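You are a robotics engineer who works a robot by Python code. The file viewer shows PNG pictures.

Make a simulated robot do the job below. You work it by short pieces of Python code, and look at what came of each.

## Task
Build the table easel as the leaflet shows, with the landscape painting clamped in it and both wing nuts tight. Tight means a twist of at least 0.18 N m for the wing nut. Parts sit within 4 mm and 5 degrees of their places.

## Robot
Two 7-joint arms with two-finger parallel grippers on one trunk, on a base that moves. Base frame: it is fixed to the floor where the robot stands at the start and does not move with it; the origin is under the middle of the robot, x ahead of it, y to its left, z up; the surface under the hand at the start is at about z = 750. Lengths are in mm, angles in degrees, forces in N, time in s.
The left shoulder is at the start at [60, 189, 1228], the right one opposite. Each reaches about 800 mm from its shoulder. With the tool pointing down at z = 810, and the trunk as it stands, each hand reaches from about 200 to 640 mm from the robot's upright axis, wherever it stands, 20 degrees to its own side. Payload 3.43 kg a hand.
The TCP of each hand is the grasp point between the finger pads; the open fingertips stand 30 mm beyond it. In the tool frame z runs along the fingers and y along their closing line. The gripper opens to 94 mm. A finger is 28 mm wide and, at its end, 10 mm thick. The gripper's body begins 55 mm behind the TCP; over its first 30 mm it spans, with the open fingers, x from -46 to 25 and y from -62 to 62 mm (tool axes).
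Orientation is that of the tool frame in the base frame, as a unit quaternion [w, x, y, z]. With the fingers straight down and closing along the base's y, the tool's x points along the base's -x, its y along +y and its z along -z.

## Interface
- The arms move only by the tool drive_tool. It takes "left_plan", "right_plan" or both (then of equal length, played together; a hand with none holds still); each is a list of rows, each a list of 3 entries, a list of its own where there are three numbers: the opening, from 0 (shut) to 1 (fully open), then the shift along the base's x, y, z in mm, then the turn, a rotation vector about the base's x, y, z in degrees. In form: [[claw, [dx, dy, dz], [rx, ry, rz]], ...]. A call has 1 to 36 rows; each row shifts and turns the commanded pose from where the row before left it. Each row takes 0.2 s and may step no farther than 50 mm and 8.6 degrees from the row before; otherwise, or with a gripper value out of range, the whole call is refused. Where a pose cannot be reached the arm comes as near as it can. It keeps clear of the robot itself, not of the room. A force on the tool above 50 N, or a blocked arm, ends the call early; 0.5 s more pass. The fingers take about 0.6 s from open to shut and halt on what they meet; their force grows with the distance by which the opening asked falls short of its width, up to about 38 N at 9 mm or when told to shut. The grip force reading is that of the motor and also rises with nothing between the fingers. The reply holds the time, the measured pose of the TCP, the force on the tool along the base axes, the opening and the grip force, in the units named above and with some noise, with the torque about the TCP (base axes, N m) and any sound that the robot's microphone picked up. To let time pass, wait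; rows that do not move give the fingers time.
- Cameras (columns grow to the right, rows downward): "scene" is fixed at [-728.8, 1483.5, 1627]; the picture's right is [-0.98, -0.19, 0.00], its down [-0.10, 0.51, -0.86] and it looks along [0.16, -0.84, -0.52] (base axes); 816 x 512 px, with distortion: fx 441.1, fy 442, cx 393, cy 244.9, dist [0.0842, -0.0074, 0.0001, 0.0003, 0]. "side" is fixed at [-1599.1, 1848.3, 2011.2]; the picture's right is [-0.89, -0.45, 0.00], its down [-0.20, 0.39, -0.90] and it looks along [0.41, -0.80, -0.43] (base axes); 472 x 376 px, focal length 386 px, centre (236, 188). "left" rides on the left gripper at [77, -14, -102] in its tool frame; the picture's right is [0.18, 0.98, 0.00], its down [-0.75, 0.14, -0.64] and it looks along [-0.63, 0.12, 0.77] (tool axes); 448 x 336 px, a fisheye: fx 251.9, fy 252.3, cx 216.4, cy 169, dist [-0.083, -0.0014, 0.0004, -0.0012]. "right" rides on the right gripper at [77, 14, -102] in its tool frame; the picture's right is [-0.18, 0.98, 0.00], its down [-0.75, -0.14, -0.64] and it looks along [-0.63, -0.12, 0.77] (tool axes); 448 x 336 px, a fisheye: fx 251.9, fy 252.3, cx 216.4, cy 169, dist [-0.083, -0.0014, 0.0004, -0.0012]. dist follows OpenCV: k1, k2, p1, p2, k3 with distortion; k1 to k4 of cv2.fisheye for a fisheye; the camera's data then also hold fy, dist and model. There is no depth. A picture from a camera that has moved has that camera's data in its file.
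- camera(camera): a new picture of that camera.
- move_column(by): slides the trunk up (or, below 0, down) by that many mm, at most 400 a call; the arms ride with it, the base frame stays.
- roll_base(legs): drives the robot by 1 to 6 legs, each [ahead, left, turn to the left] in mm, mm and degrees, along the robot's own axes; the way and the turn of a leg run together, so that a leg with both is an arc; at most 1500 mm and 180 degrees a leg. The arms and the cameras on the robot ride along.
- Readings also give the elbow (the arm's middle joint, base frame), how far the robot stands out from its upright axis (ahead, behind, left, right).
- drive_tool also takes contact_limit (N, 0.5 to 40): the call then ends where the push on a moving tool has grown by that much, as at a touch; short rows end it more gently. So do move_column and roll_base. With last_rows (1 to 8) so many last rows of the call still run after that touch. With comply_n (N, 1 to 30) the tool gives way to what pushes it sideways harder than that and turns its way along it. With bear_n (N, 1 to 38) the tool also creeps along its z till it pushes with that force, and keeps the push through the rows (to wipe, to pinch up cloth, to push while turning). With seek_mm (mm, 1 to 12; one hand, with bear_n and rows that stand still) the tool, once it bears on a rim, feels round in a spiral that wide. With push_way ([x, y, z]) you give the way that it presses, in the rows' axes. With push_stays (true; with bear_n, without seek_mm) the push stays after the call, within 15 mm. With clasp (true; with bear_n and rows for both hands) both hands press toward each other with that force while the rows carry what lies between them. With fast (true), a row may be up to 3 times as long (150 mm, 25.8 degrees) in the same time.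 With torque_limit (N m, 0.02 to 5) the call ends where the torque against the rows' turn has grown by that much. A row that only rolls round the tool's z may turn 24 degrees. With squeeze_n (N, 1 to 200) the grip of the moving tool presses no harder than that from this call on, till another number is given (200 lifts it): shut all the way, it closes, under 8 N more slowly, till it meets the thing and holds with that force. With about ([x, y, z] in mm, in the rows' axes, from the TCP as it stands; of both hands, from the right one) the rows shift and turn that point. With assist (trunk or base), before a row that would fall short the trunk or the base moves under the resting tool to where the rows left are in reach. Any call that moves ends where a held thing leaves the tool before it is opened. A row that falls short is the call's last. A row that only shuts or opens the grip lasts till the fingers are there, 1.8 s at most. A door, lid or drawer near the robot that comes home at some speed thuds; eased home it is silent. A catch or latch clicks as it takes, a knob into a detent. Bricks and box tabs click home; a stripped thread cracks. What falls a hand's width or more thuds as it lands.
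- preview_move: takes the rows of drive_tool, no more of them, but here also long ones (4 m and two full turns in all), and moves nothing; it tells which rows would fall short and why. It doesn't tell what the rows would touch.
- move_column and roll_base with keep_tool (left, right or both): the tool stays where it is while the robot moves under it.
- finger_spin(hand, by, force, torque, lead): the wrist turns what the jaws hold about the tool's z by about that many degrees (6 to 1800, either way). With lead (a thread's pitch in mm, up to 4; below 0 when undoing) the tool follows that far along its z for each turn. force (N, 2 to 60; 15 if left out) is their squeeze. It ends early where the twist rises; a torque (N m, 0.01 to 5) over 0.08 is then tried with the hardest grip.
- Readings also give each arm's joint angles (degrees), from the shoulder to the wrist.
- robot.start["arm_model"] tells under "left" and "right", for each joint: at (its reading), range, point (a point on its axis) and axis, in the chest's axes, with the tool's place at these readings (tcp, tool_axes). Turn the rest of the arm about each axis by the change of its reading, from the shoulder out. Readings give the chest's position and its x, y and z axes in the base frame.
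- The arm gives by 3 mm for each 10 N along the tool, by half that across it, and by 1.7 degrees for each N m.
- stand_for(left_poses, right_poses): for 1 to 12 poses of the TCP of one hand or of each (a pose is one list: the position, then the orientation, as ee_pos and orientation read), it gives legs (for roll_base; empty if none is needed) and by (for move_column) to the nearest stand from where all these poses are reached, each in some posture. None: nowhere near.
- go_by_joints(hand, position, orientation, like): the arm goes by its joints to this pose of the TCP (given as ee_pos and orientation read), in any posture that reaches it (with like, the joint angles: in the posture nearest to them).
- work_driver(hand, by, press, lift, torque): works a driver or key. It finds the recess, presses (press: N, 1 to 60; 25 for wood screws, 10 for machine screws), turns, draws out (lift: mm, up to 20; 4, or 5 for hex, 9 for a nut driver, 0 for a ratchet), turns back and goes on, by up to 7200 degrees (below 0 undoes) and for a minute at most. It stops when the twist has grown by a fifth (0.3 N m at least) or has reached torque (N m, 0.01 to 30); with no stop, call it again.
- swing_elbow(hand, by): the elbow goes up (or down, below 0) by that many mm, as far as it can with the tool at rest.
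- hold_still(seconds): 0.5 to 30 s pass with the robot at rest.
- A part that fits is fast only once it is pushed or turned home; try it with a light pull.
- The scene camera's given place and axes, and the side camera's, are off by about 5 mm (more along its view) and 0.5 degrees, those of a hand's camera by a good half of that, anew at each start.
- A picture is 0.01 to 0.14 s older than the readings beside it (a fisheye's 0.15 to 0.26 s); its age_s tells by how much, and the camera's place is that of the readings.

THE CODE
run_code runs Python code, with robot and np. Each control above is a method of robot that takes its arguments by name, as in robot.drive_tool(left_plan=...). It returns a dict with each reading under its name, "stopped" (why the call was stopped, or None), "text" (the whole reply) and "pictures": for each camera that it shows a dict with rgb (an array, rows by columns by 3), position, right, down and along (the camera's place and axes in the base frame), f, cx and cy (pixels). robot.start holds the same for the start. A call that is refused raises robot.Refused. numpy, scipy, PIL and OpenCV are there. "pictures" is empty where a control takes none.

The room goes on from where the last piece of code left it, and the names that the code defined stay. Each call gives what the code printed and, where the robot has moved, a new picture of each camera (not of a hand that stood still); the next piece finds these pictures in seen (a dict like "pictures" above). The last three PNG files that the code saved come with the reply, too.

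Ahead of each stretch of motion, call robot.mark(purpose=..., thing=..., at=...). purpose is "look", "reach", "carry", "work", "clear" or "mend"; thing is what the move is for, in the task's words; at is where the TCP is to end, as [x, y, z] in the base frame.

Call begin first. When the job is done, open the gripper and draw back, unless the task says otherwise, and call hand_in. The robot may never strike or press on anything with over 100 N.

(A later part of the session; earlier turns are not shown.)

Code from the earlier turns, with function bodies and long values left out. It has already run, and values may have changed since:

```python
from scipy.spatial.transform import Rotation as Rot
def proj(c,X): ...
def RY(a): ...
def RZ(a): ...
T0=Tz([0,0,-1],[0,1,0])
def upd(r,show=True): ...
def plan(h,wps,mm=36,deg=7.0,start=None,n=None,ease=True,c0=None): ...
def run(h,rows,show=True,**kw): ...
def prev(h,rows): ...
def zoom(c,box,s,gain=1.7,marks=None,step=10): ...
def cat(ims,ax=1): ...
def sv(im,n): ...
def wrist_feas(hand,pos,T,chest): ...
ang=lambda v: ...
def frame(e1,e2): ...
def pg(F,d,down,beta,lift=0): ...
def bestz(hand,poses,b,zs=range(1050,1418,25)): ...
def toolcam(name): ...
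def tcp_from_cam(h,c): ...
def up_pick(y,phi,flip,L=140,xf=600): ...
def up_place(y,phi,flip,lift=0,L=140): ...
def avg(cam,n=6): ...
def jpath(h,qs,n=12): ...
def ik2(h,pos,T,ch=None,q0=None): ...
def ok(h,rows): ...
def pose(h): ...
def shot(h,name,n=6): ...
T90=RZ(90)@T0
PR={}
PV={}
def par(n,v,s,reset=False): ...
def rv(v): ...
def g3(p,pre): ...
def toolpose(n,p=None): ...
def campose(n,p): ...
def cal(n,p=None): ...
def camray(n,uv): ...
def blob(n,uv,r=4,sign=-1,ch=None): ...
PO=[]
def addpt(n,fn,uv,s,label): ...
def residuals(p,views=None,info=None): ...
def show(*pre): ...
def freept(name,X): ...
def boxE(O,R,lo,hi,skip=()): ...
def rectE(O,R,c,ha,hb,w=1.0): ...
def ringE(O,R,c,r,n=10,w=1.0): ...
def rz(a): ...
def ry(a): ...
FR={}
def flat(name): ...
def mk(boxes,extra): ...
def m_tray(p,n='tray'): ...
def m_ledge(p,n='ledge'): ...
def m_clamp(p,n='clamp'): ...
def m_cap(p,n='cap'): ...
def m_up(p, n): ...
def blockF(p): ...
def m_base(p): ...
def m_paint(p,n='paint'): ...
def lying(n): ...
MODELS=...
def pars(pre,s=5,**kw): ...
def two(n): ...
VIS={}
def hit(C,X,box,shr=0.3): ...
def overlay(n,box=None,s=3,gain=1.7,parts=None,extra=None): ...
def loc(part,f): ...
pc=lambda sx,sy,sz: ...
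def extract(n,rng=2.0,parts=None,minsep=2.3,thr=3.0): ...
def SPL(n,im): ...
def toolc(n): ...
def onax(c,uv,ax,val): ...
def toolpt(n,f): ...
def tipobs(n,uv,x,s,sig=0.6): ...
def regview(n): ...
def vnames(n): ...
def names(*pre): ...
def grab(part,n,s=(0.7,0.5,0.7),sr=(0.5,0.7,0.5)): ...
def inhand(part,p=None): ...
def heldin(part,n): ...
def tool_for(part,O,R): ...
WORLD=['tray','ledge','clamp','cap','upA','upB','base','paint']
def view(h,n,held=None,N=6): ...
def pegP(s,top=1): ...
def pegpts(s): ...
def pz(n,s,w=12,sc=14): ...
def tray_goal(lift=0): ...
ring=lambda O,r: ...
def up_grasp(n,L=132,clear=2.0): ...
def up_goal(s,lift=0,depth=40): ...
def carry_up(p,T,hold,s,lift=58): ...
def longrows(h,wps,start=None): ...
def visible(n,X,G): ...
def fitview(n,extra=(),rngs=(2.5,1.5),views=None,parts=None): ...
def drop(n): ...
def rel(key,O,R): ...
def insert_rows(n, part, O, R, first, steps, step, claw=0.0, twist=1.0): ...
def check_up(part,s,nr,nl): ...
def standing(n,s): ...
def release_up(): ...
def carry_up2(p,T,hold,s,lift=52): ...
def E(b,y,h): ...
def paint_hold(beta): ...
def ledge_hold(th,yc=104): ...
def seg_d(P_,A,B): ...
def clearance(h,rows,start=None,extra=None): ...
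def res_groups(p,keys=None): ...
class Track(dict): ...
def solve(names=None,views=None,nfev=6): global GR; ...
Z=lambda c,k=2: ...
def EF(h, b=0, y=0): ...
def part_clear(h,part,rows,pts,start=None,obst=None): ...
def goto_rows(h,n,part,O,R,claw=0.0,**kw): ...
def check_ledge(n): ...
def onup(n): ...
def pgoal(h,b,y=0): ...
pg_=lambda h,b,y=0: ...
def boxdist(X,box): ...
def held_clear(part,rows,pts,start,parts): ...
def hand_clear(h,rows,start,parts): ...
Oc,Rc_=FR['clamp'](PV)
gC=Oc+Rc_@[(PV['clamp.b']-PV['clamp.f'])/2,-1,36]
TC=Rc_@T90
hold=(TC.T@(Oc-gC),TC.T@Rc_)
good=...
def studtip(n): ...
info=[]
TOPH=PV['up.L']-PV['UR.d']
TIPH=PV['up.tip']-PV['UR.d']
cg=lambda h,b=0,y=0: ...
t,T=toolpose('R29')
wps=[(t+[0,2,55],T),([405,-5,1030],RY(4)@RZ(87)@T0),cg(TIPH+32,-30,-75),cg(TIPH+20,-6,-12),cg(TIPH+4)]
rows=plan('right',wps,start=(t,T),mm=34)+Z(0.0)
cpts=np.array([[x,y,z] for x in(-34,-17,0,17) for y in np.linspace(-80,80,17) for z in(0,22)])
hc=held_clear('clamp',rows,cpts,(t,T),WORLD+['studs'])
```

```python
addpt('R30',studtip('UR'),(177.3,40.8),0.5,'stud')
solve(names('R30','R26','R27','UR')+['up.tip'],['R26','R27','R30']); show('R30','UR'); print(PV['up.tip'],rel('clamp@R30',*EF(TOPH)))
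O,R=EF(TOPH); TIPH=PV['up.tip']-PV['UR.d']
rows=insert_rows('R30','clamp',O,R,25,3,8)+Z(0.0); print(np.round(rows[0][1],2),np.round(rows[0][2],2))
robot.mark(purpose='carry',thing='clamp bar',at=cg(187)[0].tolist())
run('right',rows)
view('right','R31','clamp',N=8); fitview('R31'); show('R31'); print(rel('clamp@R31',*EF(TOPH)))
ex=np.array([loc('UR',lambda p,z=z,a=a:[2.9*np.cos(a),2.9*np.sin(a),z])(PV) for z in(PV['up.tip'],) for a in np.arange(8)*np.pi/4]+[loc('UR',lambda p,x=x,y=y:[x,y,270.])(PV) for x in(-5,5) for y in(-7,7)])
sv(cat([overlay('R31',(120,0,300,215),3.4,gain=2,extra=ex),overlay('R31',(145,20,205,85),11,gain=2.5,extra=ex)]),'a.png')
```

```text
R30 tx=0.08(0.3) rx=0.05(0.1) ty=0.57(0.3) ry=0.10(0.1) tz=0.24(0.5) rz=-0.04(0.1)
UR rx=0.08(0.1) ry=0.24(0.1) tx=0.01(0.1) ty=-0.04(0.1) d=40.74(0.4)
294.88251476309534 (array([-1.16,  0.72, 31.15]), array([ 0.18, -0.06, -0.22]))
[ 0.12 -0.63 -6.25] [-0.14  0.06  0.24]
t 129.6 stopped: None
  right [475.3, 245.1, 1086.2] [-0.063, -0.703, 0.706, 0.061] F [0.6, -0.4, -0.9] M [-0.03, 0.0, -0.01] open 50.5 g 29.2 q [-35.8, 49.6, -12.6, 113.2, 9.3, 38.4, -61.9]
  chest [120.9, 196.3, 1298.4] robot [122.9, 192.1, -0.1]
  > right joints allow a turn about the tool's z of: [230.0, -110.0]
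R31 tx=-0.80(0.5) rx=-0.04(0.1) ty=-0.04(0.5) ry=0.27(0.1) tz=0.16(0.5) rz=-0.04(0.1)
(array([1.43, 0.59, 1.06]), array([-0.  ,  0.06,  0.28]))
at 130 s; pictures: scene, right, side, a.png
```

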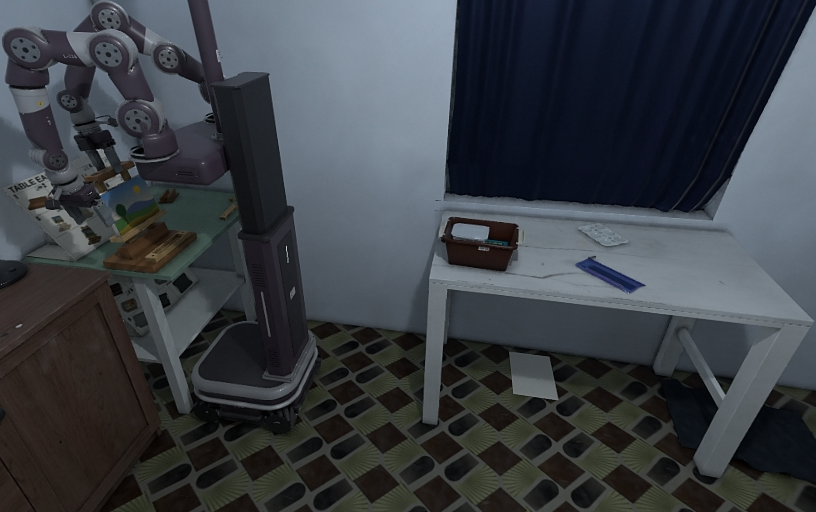

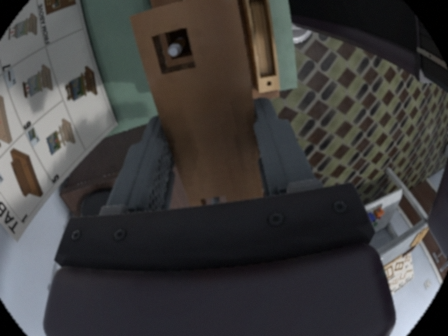

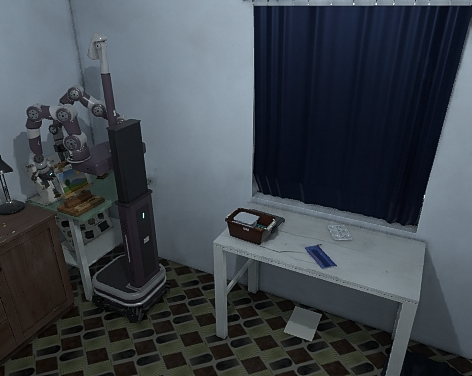

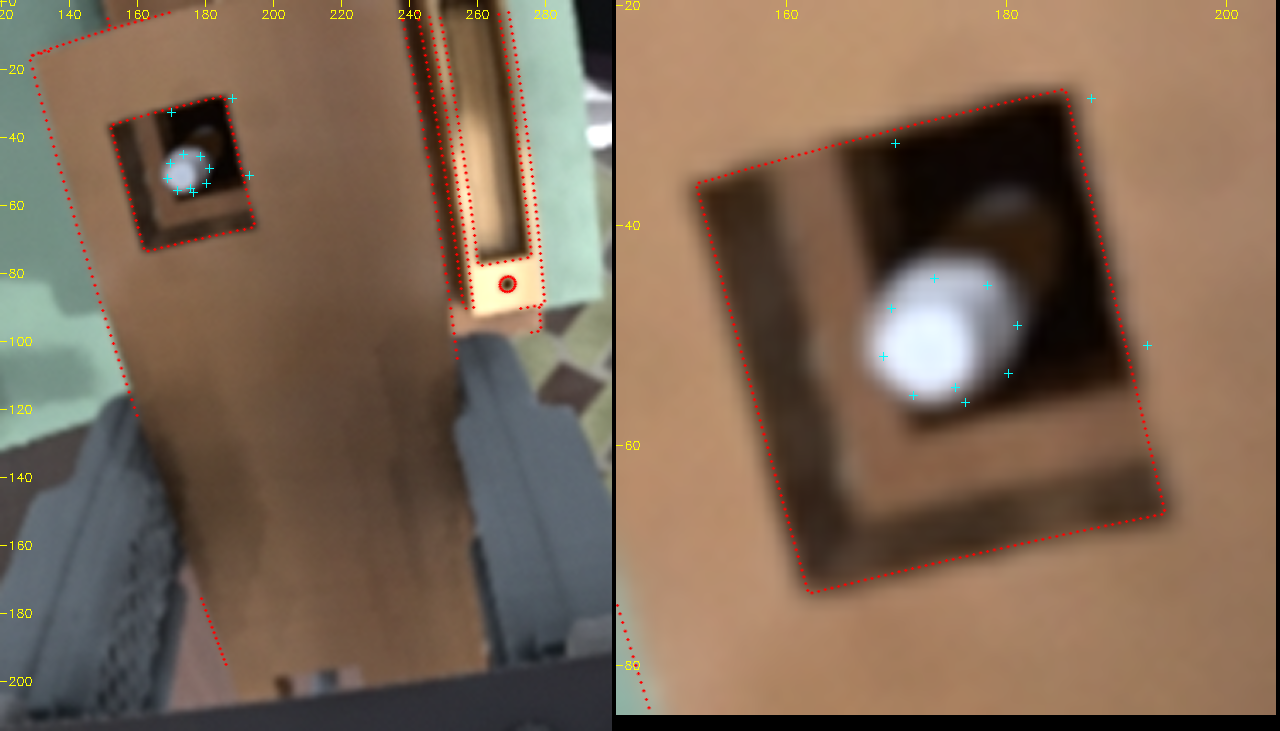

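```python
addpt('R31',studtip('UR'),(172.9,51.2),0.3,'stud')
solve(names('R30','R31','R26','R27','UR')+['up.tip'],['R26','R27','R30','R31']); show('R31','UR'); print(PV['up.tip'],rel('clamp@R31',*EF(TOPH)))
O,R=EF(TOPH)
rows=insert_rows('R31','clamp',O,R,-2,4,2.2,twist=0.7)+[[0.0,(-R[:,2]*4.2).tolist(),[0,0,0]]]*8; print(np.round(rows[0][1],2),np.round(rows[0][2],2))
robot.mark(purpose='carry',thing='clamp bar',at=cg(187)[0].tolist())
run('right',rows,contact_limit=4.5); upd(robot.hold_still(seconds=0.5),['right'])
view('right','R32','clamp',N=8); fitview('R32'); show('R32'); print(rel('clamp@R32',*EF(0)))
sv(overlay('R32',(60,0,340,215),4,gain=2,extra=np.array([studtip(n)(PV) for n in('UL','UR')])),'a.png')
S6=shot('scene','S6',8); VIS['S6']=WORLD+['clamp@R32']; sv(overlay('S6',(80,140,200,280),7),'b.png')
```

```text
R31 tx=-1.39(0.3) rx=-0.03(0.1) ty=-0.10(0.3) ry=0.18(0.1) tz=0.10(0.5) rz=-0.08(0.1)
UR rx=0.07(0.1) ry=0.29(0.1) tx=0.01(0.1) ty=-0.04(0.1) d=40.80(0.4)
294.9841531190969 (array([0.83, 0.53, 0.91]), array([ 0.02, -0.06,  0.24]))
[-1.29 -0.48 -2.72] [-0.05  0.06 -0.16]
t 132.9 stopped: stopped in row 13 (right hand): the force on the tool changed by as much as was asked; the commanded pose now lies on the row's line, as far along as the tool got
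  right [469.3, 246.5, 1043.5] [-0.065, -0.701, 0.707, 0.061] F [0.0, -0.8, 0.6] M [-0.09, 0.03, 0.01] open 50.5 g 28.9 q [-36.5, 54.0, -9.8, 112.3, 10.9, 32.3, -62.6]
  chest [120.9, 196.4, 1298.4] robot [122.9, 192.1, -0.1]
  > right joints allow a turn about the tool's z of: [230.0, -110.0]
  > stopped in row 13 (right hand): the force on the tool changed by as much as was asked; the commanded pose now lies on the row's line, as far along as the tool got
t 133.5 stopped: None
  right [469.3, 246.5, 1043.6] [-0.065, -0.701, 0.707, 0.061] F [-0.3, -1.0, -0.3] M [-0.1, 0.03, 0.0] open 50.5 g 29.0 q [-36.5, 54.0, -9.8, 112.3, 10.9, 32.3, -62.7]
  chest [120.9, 196.4, 1298.4] robot [122.9, 192.1, -0.1]
R32 tx=-0.49(0.1) rx=0.07(0.1) ty=0.05(0.1) ry=-0.06(0.0) tz=0.24(0.4) rz=-0.12(0.1)
(array([5.7000e-01, 1.4000e-01, 1.8422e+02]), array([-0.12, -0.02, -0.33]))
at 133 s; pictures: scene, right, side, a.png, b.png
```

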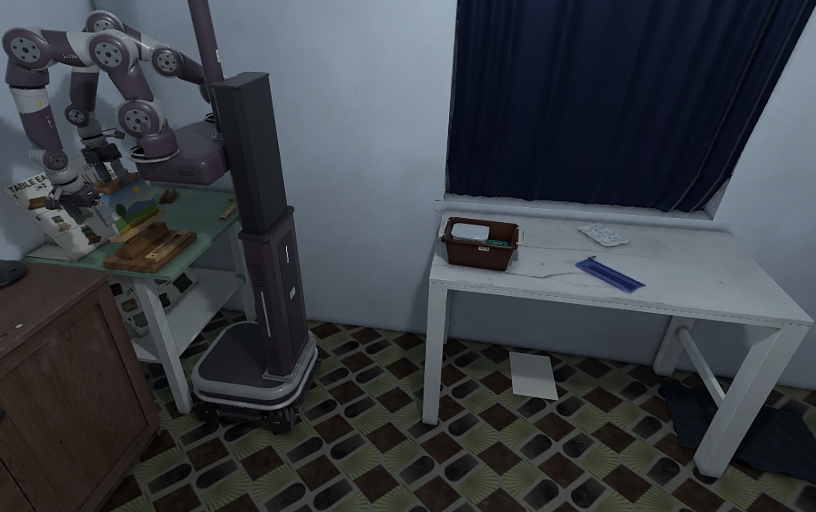

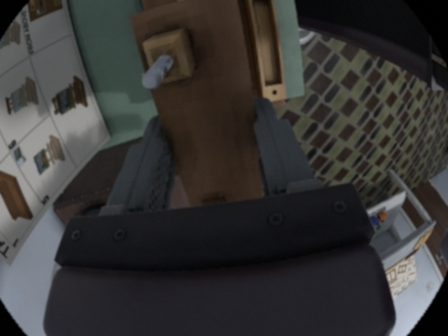

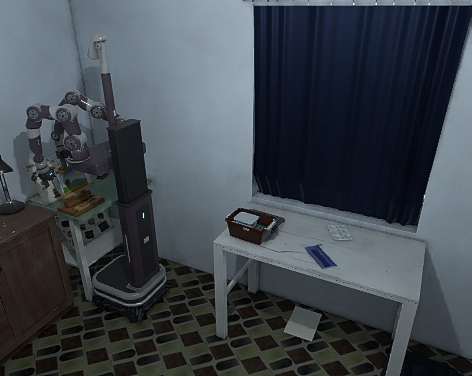

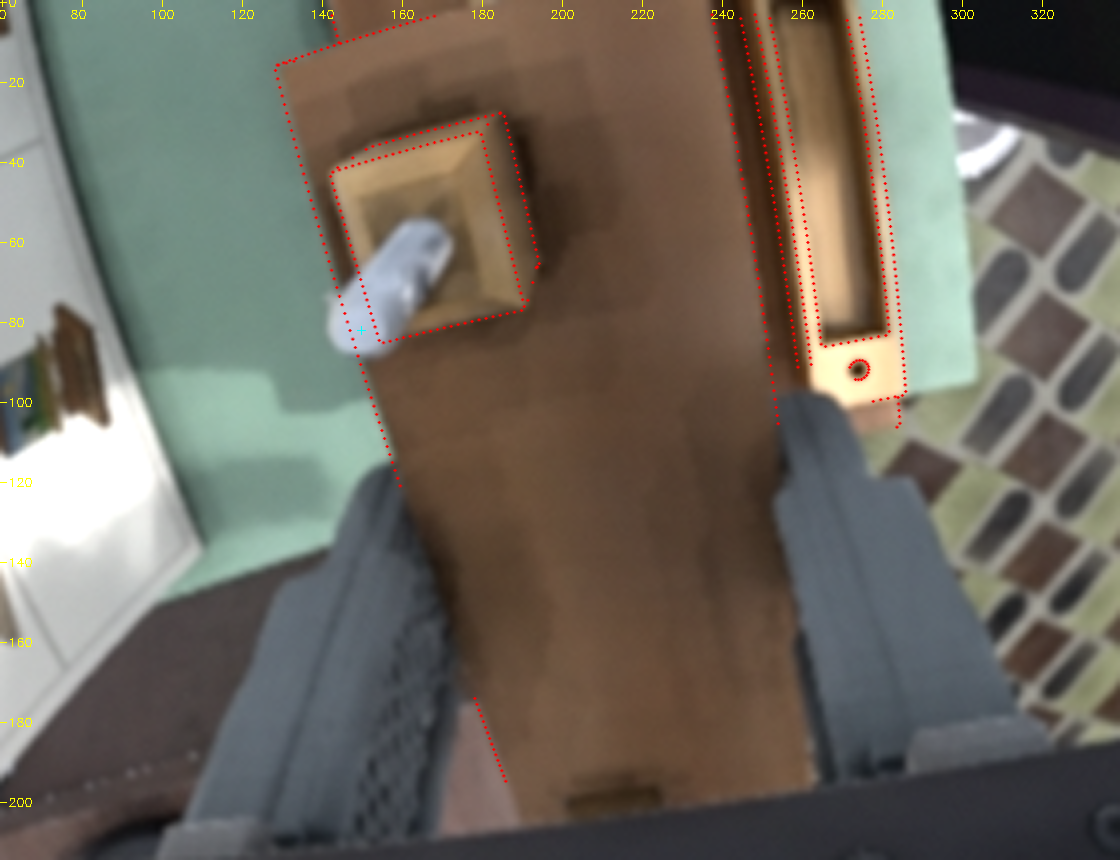

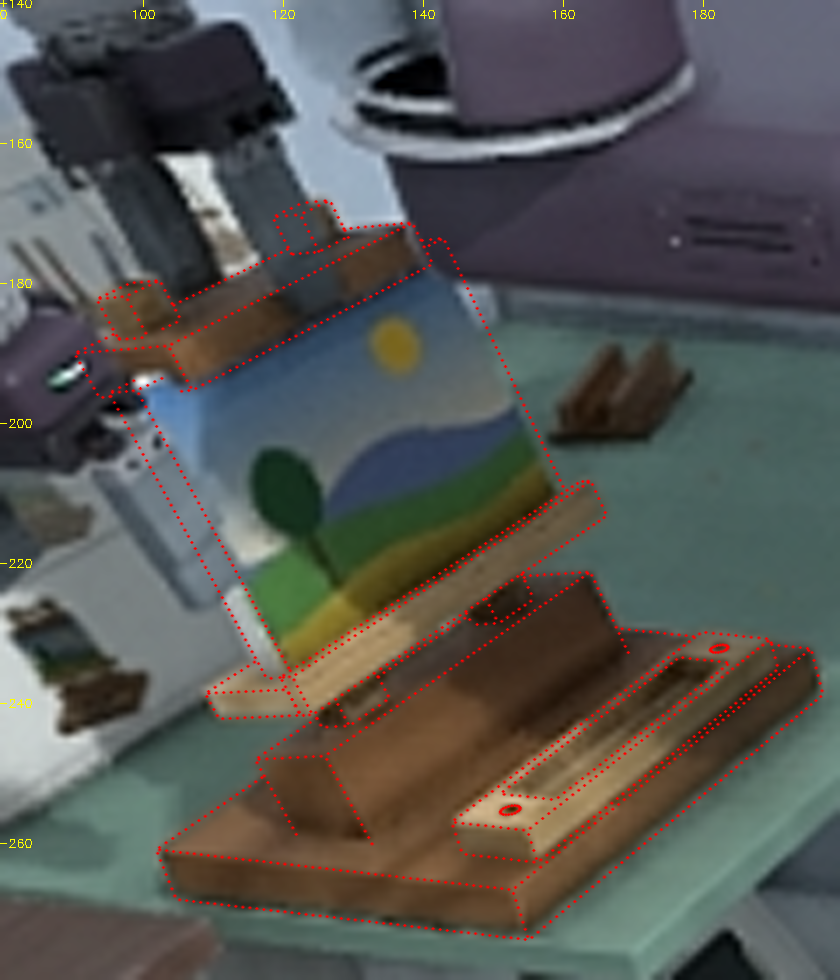

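```python
addpt('R32',studtip('UR'),(148.6,81.0),0.7,'stud')
pars('CS',s=0.6,h=184.2,b=0,y=0,rx=0,ry=0,rz=0); FR['CS']=onup('CS'); MODELS['CS']=lambda p:m_clamp(p,'CS'); WORLD.append('CS')
O,R=EF(0); t,T=pose('right')
robot.mark(purpose='clear',thing='clamp bar',at=(t+R[:,2]*50).tolist())
run('right',[[0.68,[0,0,0],[0,0,0]],[0.68,(R@[0,0,6]).tolist(),[0,0,0]],[0.68,(R@[0,0,18]).tolist(),[0,0,0]],[0.68,(R@[0,0,26]).tolist(),[0,0,0]]],squeeze_n=200)
Ok,Rk=FR['cap'](PV); gK=Ok+Rk@[0,0,34]; TK=Rk@T90; print(gK)
t,T=pose('right')
wps=[(t+[-62,-12,14],RY(7)@RZ(90)@T0,0.62),([370,70,1040],RY(2)@RZ(92)@T0,0.5),([322,-95,905],TK,0.44),(gK+[0,0,45],TK,0.44)]
rows=plan('right',wps,start=(t,T))+Z(0.44)
hc=hand_clear('right',rows,(t,T),WORLD); print(hc)
kg=lambda h,b=0,y=0:(EF(h+34,b,y)[0],EF(0)[1]@T90)
good=ok('right',longrows('right',wps+[(gK,TK),(gK+[0,0,60],TK),([390,10,1040],RY(4)@RZ(91)@T0),kg(TIPH+30,-25,-60),kg(TIPH+4),kg(230)]))
if good and min(hc)>8 and ok('right',rows):
    robot.mark(purpose='reach',thing='cap bar',at=gK.tolist())
    run('right',rows)
    view('right','R33',N=8); fitview('R33'); sv(overlay('R33',(0,0,448,230),gain=2),'a.png')
```

```text
t 135.5 stopped: None
  right [478.1, 243.6, 1094.0] [-0.065, -0.701, 0.708, 0.061] F [0.7, -0.2, 0.3] M [-0.03, 0.02, -0.01] open 64.6 g 0.1 q [-35.6, 48.3, -11.7, 112.3, 8.9, 39.9, -61.1]
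  chest [120.8, 196.3, 1298.4] robot [122.9, 192.1, -0.1]
  > right joints allow a turn about the tool's z of: [230.0, -110.0]
[ 310.40969408 -121.27500913  783.08042022]
[32, 30, 32, 30, 21, 30, 52, 80, 106, 127, 151, 164, 140, 115, 86, 53, 38, 38, 38]
preview 10 rows: every row is in reach
preview 19 rows: every row is in reach
t 140.2 stopped: None
  right [310.8, -120.1, 828.4] [-0.003, 0.731, -0.682, -0.002] F [0.0, 0.3, 0.1] M [0.04, -0.02, 0.02] open 41.2 g 0.1 q [44.1, 35.9, 81.8, 77.2, -1.0, -14.7, -137.3]
  chest [120.2, 194.9, 1279.4] robot [122.9, 192.1, -0.1]
  > right joints allow a turn about the tool's z of: [310.0, -30.0]
at 140 s; pictures: scene, right, side, a.png
```

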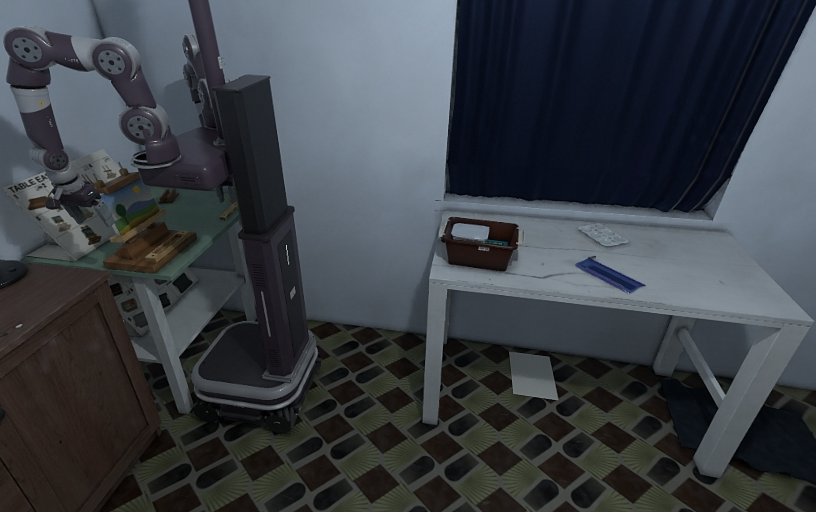

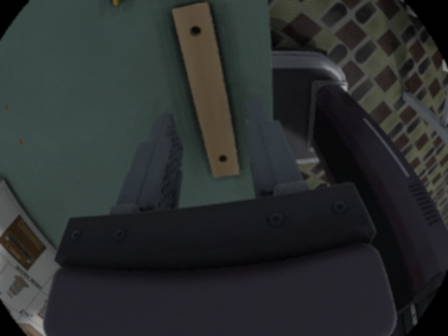

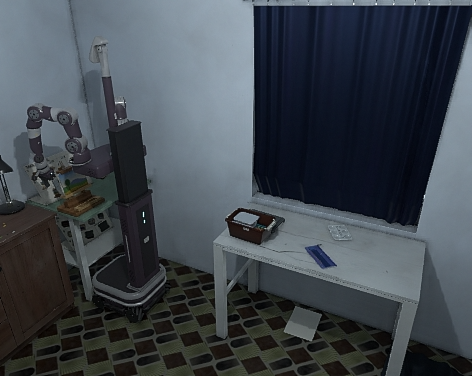

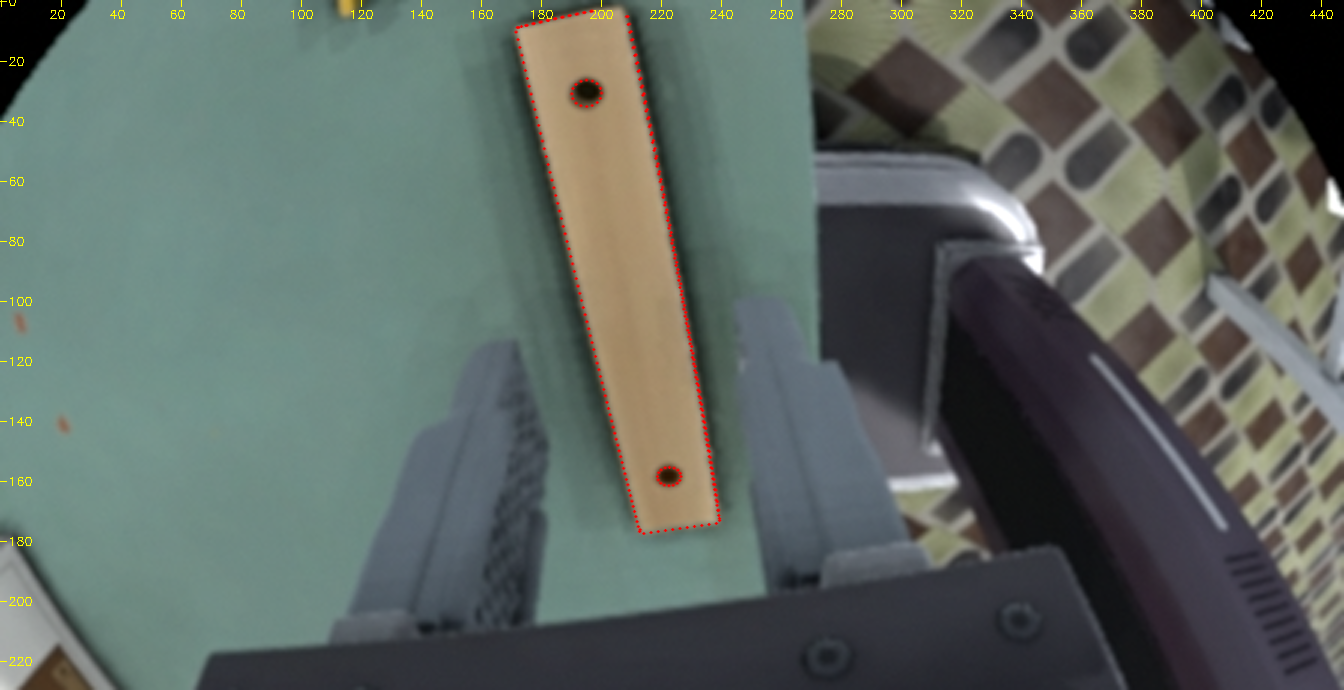

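```python
solve(names('R33','cap'),['R33','R28','R29','L17','R1','R21','R0','L21']); show('cap','R33')
Ok,Rk=FR['cap'](PV); gK=Ok+Rk@[0,10,33.6]; TK=Rk@T90
t,T=toolpose('R33'); print((t-gK).round(2))
rows=plan('right',[(gK+[0,0,16],TK,0.40),(gK,TK,0.38)],start=(t,T),mm=20)+Z(0.38,1)
if ok('right',rows):
    robot.mark(purpose='reach',thing='cap bar',at=gK.tolist())
    run('right',rows+[[0.0,[0,0,0],[0,0,0]]]+Z(0.0),squeeze_n=30)
    view('right','R34',N=8); fitview('R34'); t,T=toolpose('R34'); print((t-gK).round(2),Rot.from_matrix(T@TK.T).as_rotvec(degrees=True).round(2))
    grab('cap','R34',s=(0.7,1.0,0.7),sr=(0.3,0.25,0.4)); WORLD.remove('cap'); VIS['R34']=WORLD+[heldin('cap','R34')]
    fitview('R34',('capH',)); show('R34','capH'); print(inhand('cap'))
    sv(overlay('R34',(0,0,448,230),gain=2),'a.png')
```

```text
cap x=310.42(0.1) y=-121.26(0.1) yaw=3.87(0.1) L=150.00(0.2) W=24.24(0.1) H=11.91(0.1) r=3.46(0.1)
R33 tx=-1.12(0.2) rx=-0.00(0.1) ty=-0.52(0.2) ry=0.09(0.1) tz=0.32(0.3) rz=0.11(0.1)
[ -0.76 -10.21  45.47]
preview 5 rows: every row is in reach
t 143.0 stopped: None
  right [311.5, -109.1, 783.1] [-0.001, 0.732, -0.682, 0.001] F [-0.1, 0.3, 0.3] M [0.0, -0.05, 0.01] open 22.9 g 29.4 q [41.2, 48.3, 81.4, 67.1, -0.3, -16.9, -134.8]
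  chest [120.3, 194.9, 1279.4] robot [122.9, 192.1, -0.1]
  > right joints allow a turn about the tool's z of: [300.0, -30.0]
[-0.14  2.23 -0.86] [ 0.06 -0.05  0.23]
in hand [12.27  0.09 32.73]
R34 tx=0.00(0.6) rx=-0.00(0.1) ty=0.00(0.6) ry=-0.00(0.1) tz=0.00(0.6) rz=-0.00(0.1)
capH tx=0.08(0.1) rx=0.04(0.3) ty=-0.01(0.1) ry=0.14(0.2) tz=-0.22(0.2) rz=0.08(0.1)
(array([12.37758903,  0.09669815, 32.47951788]), array([[ 5.34482765e-03, -9.99979846e-01, -3.42633119e-03],
       [-9.99985646e-01, -5.34350699e-03, -3.94485360e-04],
       [ 3.76168785e-04,  3.42839046e-03, -9.99994052e-01]]))
at 143 s; pictures: scene, right, side, a.png
```

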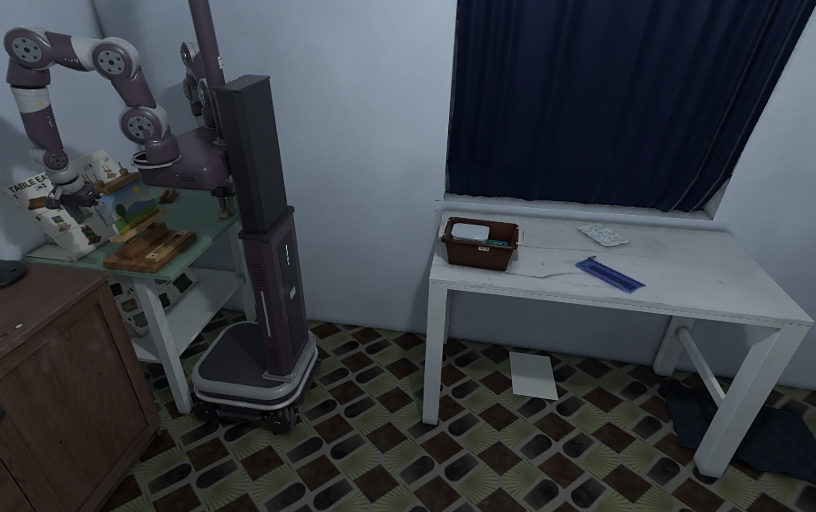

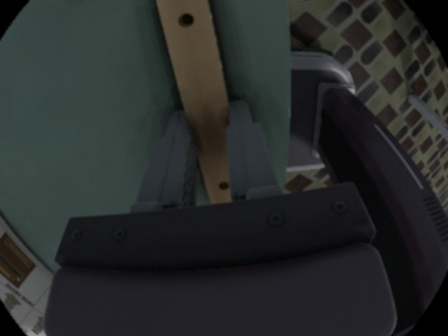

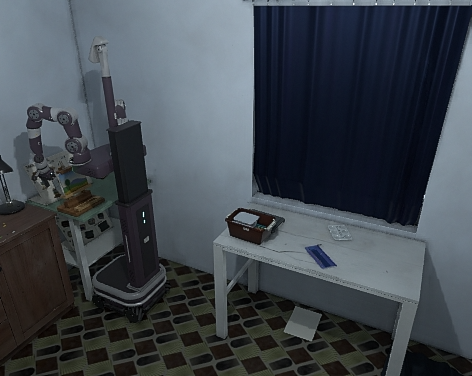

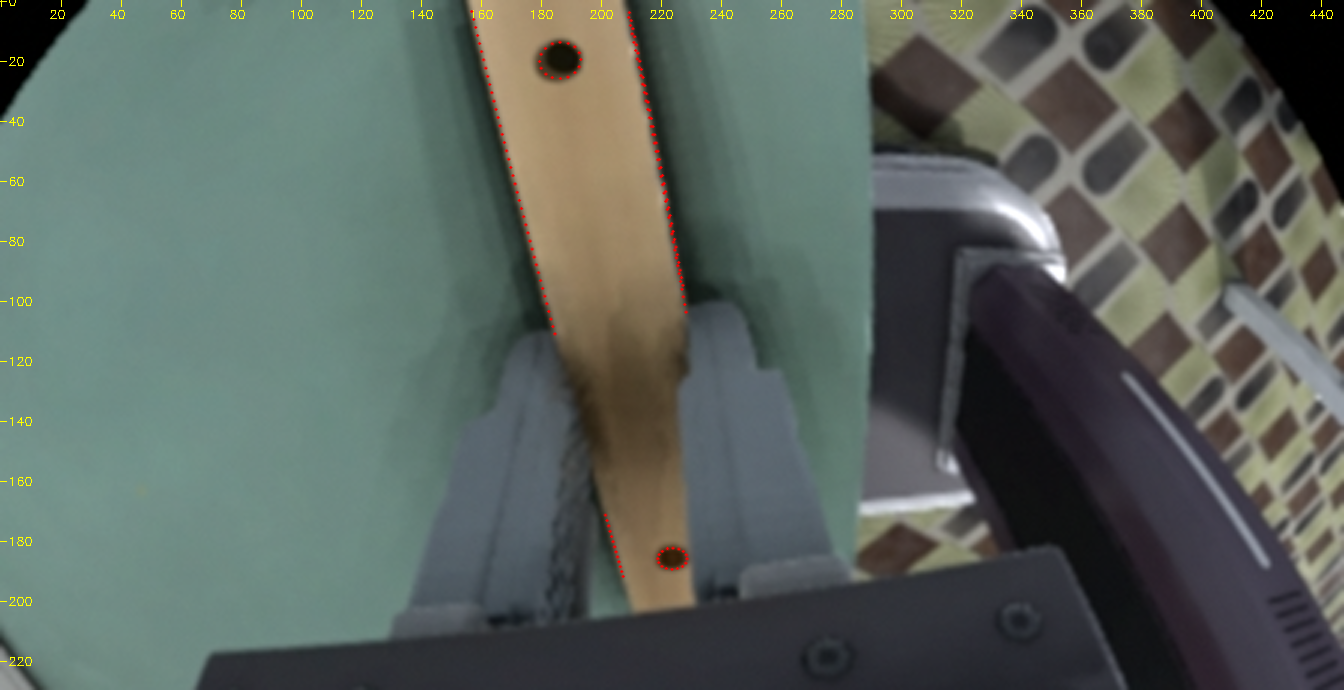

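```python
for n in('R31',):
    print(proj(cal(n),[loc('UL',lambda p,z=z:[0,0,z])(PV) for z in(285,290,295)]).round(1))
ex=np.array([loc('UL',lambda p,z=z,a=a:[a,0,z])(PV) for z in(288,291,294) for a in(-3,3)])
im1=overlay('R31',(195,185,235,210),16,gain=2.5,extra=ex)
kg=lambda h,b=0,y=0: tool_for('cap',*EF(h,b,y))
t,T=toolpose('R34'); TIPH=PV['up.tip']-PV['UR.d']
wps=[(t+[2,2,55],T),([385,0,1035],RY(4)@RZ(91)@T0),kg(TIPH+32,-30,-75),kg(TIPH+20,-6,-12),kg(TIPH+6)]
rows=plan('right',wps,start=(t,T),mm=34)+Z(0.0)
kpts=np.array([[x,y,z] for x in(-12,0,12) for y in np.linspace(-75,75,31) for z in(0,12)])
hc=held_clear('cap',rows,kpts,(t,T),WORLD+['studs']); print(hc); hc2=hand_clear('right',rows,(t,T),WORLD); print(hc2)
if min(hc[:-4])>12 and min(hc2)>12 and ok('right',rows):
    robot.mark(purpose='carry',thing='cap bar',at=kg(230)[0].tolist())
    run('right',rows)
    view('right','R35','cap',N=10); fitview('R35',('capH',),views=['R34','R35']); show('R35','capH'); print(rel('cap@R35',*EF(TIPH)))
    ex=np.array([loc('UR',lambda p,a=a:[2.3*np.cos(a),2.3*np.sin(a),p['up.tip']])(PV) for a in np.arange(8)*np.pi/4])
    sv(overlay('R35',(0,0,448,230),gain=2),'a.png'); sv(cat([im1,overlay('R35',(170,3,205,38),18,gain=2.5,extra=ex)]),'b.png')
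```

```text
[[215.5 202.5]
 [215.5 207.7]
 [215.6 213.1]]
[169, 169, 172, 175, 167, 153, 140, 118, 97, 75, 54, 46, 48, 36, 36, 34, 28, 18, 6, 6, 6]
[200, 213, 211, 208, 196, 177, 156, 139, 128, 118, 96, 79, 73, 58, 41, 37, 34, 41, 27, 27, 27]
preview 21 rows: every row is in reach
t 148.1 stopped: None
  right [490.1, 256.9, 1112.2] [-0.059, -0.704, 0.705, 0.061] F [0.2, 0.0, 0.5] M [0.03, -0.03, -0.01] open 22.9 g 29.0 q [-36.1, 46.4, -13.5, 108.8, 8.2, 46.4, -59.9]
  chest [121.2, 194.8, 1282.1] robot [122.9, 192.1, -0.1]
  > right joints allow a turn about the tool's z of: [230.0, -110.0]
R35 tx=-0.07(0.3) rx=0.26(0.1) ty=0.69(0.5) ry=-0.11(0.1) tz=0.22(0.5) rz=-0.16(0.1)
capH tx=0.12(0.1) rx=0.03(0.3) ty=0.03(0.1) ry=0.22(0.2) tz=-0.50(0.2) rz=0.08(0.1)
(array([ 0.83, -1.43,  6.27]), array([-0.04, -0.19, -0.07]))
at 148 s; pictures: scene, right, side, a.png, b.png
```

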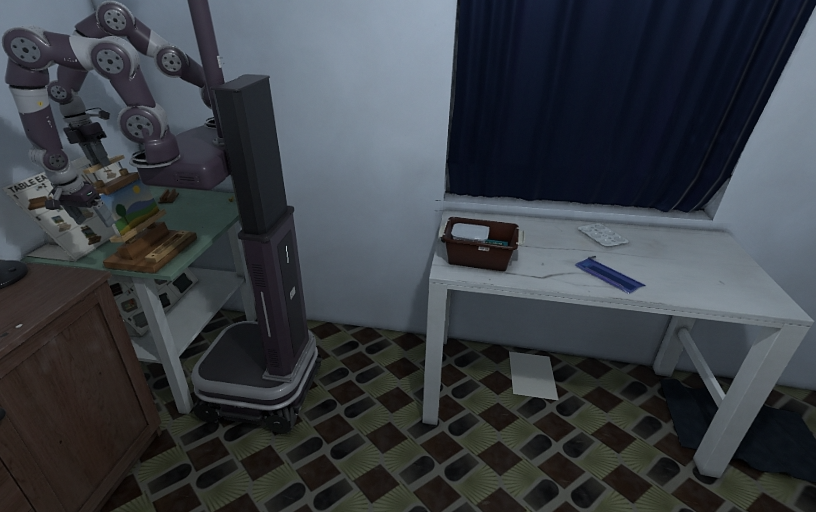

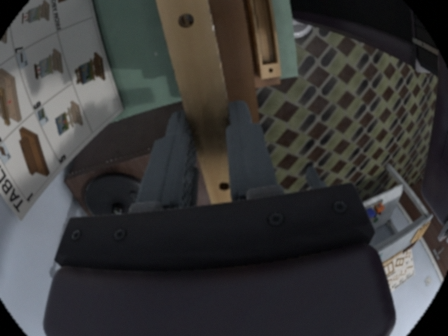

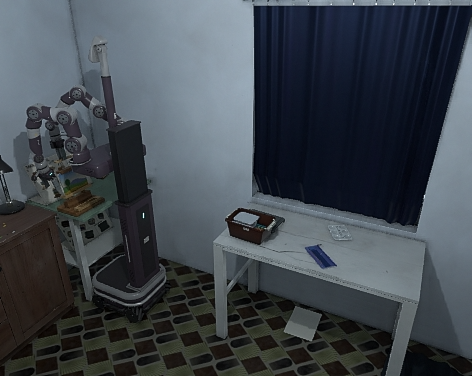

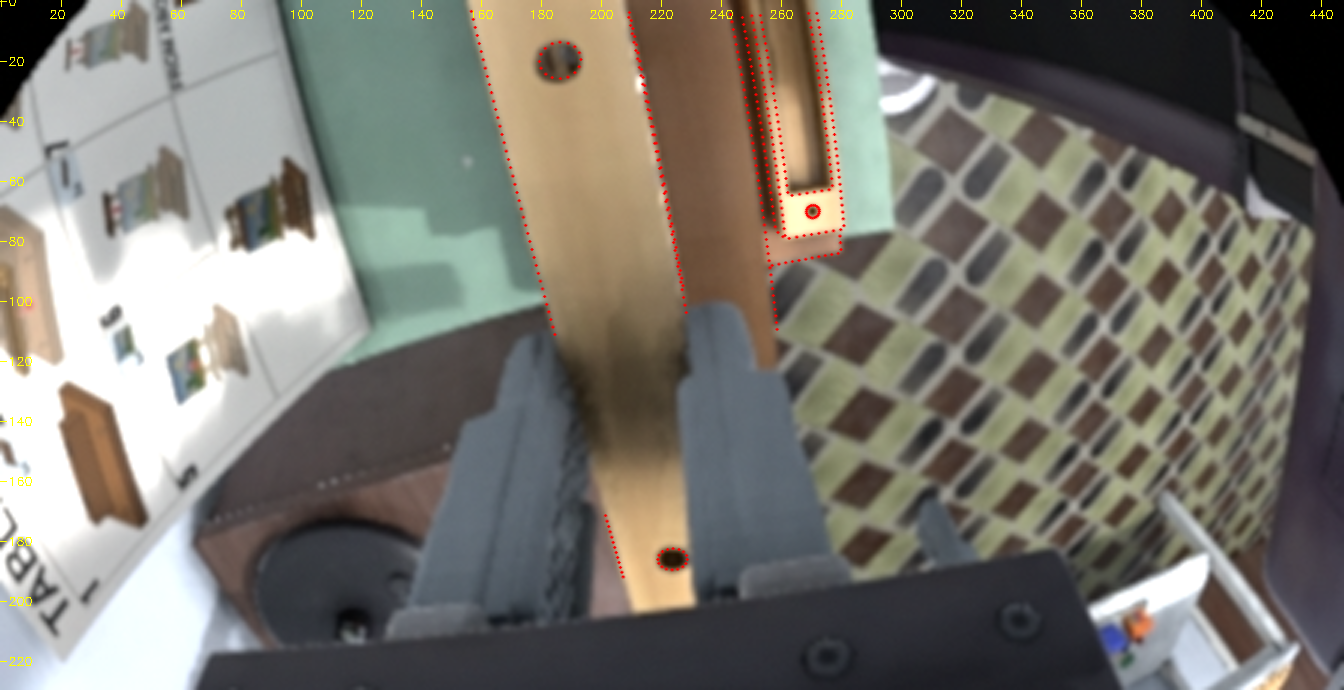

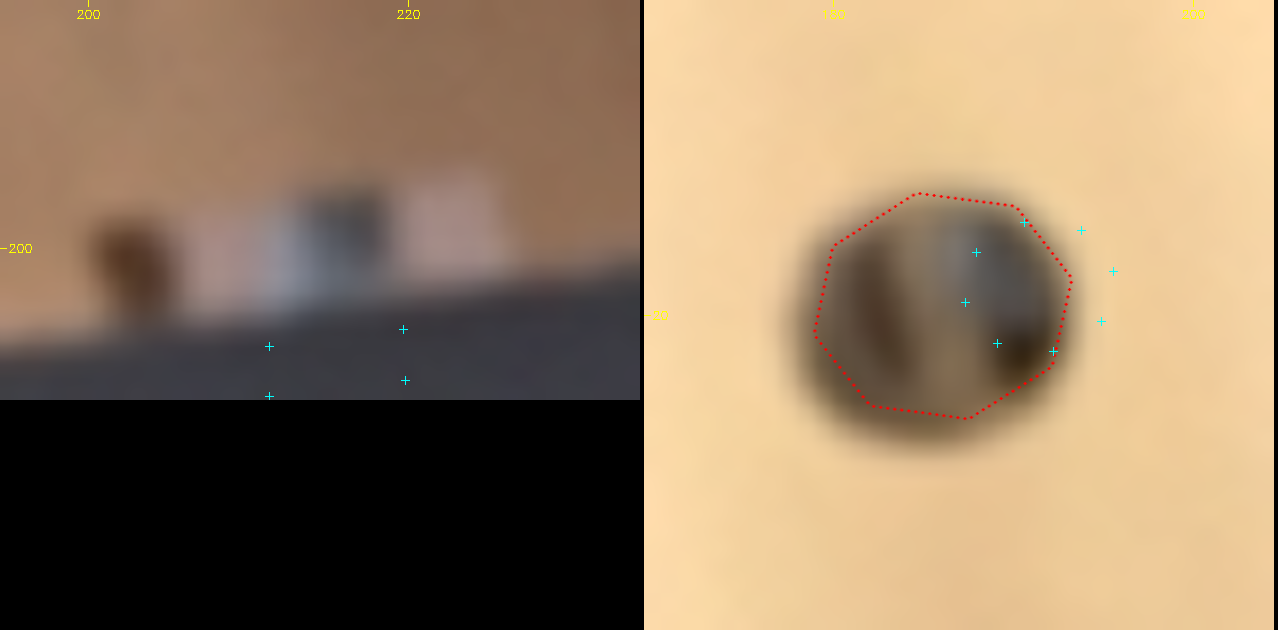

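```python
PV['cap.r']=3.8
for n in('R33','R34','R35'): extract(n,1.5)
addpt('R35',studtip('UR'),(190.8,15.8),0.7,'stud')
addpt('R31',loc('UL',lambda p:[0,0,282.5]),(214.5,199.9),0.5,'studL')
solve(names('R35','R34','R33','R31','R32','R30','capH','UR','UL')+['cap.r','up.tip'],['R35','R34','R33','R31','R32','R30','R26','R27','L24','L25','L26','L23','L16','R18'])
show('R35','capH','UL','UR','cap'); 
def studF(h=0):
    a,b=studtip('UL')(PV),studtip('UR')(PV); R=EF(0)[1]; z=R[:,2]; y=a-b; y-=z*(y@z); y/=np.linalg.norm(y)
    return (a+b)/2+z*h,np.array([np.cross(y,z),y,z]).T
print(studtip('UL')(PV),studtip('UR')(PV),Rot.from_matrix(EF(0)[1].T@studF()[1]).as_rotvec(degrees=True)); print(rel('cap@R35',*studF()))
ex=np.array([loc('UR',lambda p,a=a:[3*np.cos(a),3*np.sin(a),p['up.tip']-0.8])(PV) for a in np.arange(12)*np.pi/6])
sv(cat([overlay('R35',(170,3,205,38),18,gain=2.8,extra=ex),overlay('R35',(210,172,240,200),18,gain=1.6)]),'b.png')
```

```text
R35 tx=-0.08(0.3) rx=0.23(0.1) ty=1.00(0.4) ry=-0.11(0.1) tz=0.16(0.5) rz=-0.15(0.1)
capH tx=-0.18(0.1) rx=0.01(0.3) ty=0.03(0.1) ry=0.16(0.2) tz=-0.09(0.2) rz=-0.23(0.1)
UL rx=0.09(0.1) ry=0.39(0.0) tx=-0.14(0.1) ty=-0.14(0.1) d=40.16(0.3)
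UR rx=0.07(0.0) ry=0.31(0.0) tx=-0.03(0.1) ty=-0.03(0.1) d=40.92(0.3)
cap x=310.42(0.1) y=-121.26(0.1) yaw=3.87(0.1) L=150.00(0.2) W=24.24(0.1) H=11.91(0.1) r=3.78(0.0)
[ 482.32903712  300.63492693 1075.17861398] [ 481.12945386  190.96167261 1074.47672585] [-1.02165991e-18  5.74575707e-16 -1.41831904e-01]
(array([ 0.65, -0.5 ,  6.05]), array([-0.01, -0.19,  0.38]))
at 148 s; pictures: b.png
```

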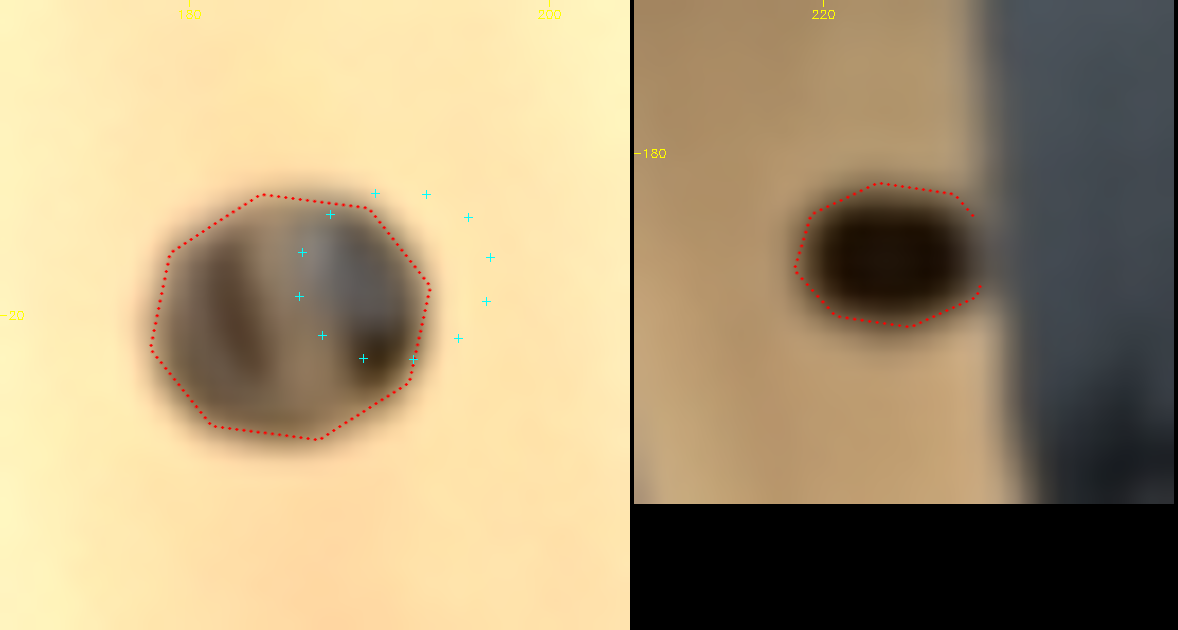

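```python
O,R=studF()
rows=[[0.0,(R@[-0.55,0.1,-2.0]).tolist(),(R@[0,0.15,-0.45]).tolist()]]+[[0.0,(-R[:,2]*2.0).tolist(),[0,0,0]]]*5+[[0.0,(-R[:,2]*4.0).tolist(),[0,0,0]]]*6
robot.mark(purpose='carry',thing='cap bar',at=kg(230)[0].tolist())
run('right',rows,contact_limit=4); upd(robot.hold_still(seconds=0.5),['right'])
view('right','R36','cap',N=10); fitview('R36'); show('R36'); print(rel('cap@R36',*studF()))
ex=np.array([loc('UR',lambda p,a=a:[2.3*np.cos(a),2.3*np.sin(a),p['up.tip']])(PV) for a in np.arange(8)*np.pi/4])
sv(cat([overlay('R36',(120,0,300,215),3.4,gain=2),overlay('R36',(165,3,205,43),16,gain=1.8,extra=ex)]),'a.png')
```

```text
t 151.2 stopped: stopped in row 12 (right hand): the force on the tool changed by as much as was asked; the commanded pose now lies on the row's line, as far along as the tool got
  right [483.5, 257.6, 1082.0] [-0.061, -0.701, 0.708, 0.061] F [0.3, 0.5, 0.6] M [-0.03, 0.0, 0.0] open 22.9 g 29.9 q [-36.6, 48.7, -11.3, 109.4, 9.0, 41.4, -60.1]
  chest [121.4, 195.0, 1282.1] robot [122.9, 192.1, -0.1]
  > right joints allow a turn about the tool's z of: [230.0, -110.0]
  > stopped in row 12 (right hand): the force on the tool changed by as much as was asked; the commanded pose now lies on the row's line, as far along as the tool got
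t 151.8 stopped: None
  right [483.3, 257.4, 1082.0] [-0.061, -0.701, 0.708, 0.061] F [0.1, 0.1, -0.1] M [-0.01, 0.02, -0.02] open 22.9 g 29.7 q [-36.5, 48.7, -11.3, 109.4, 9.1, 41.3, -60.2]
  chest [121.3, 194.9, 1282.1] robot [122.9, 192.1, -0.1]
R36 tx=-0.55(0.2) rx=-0.04(0.1) ty=-0.11(0.5) ry=-0.04(0.1) tz=0.45(0.5) rz=0.02(0.1)
(array([ -0.48,  -0.63, -25.4 ]), array([-0.24, -0.14,  0.02]))
at 152 s; pictures: scene, right, side, a.png
```

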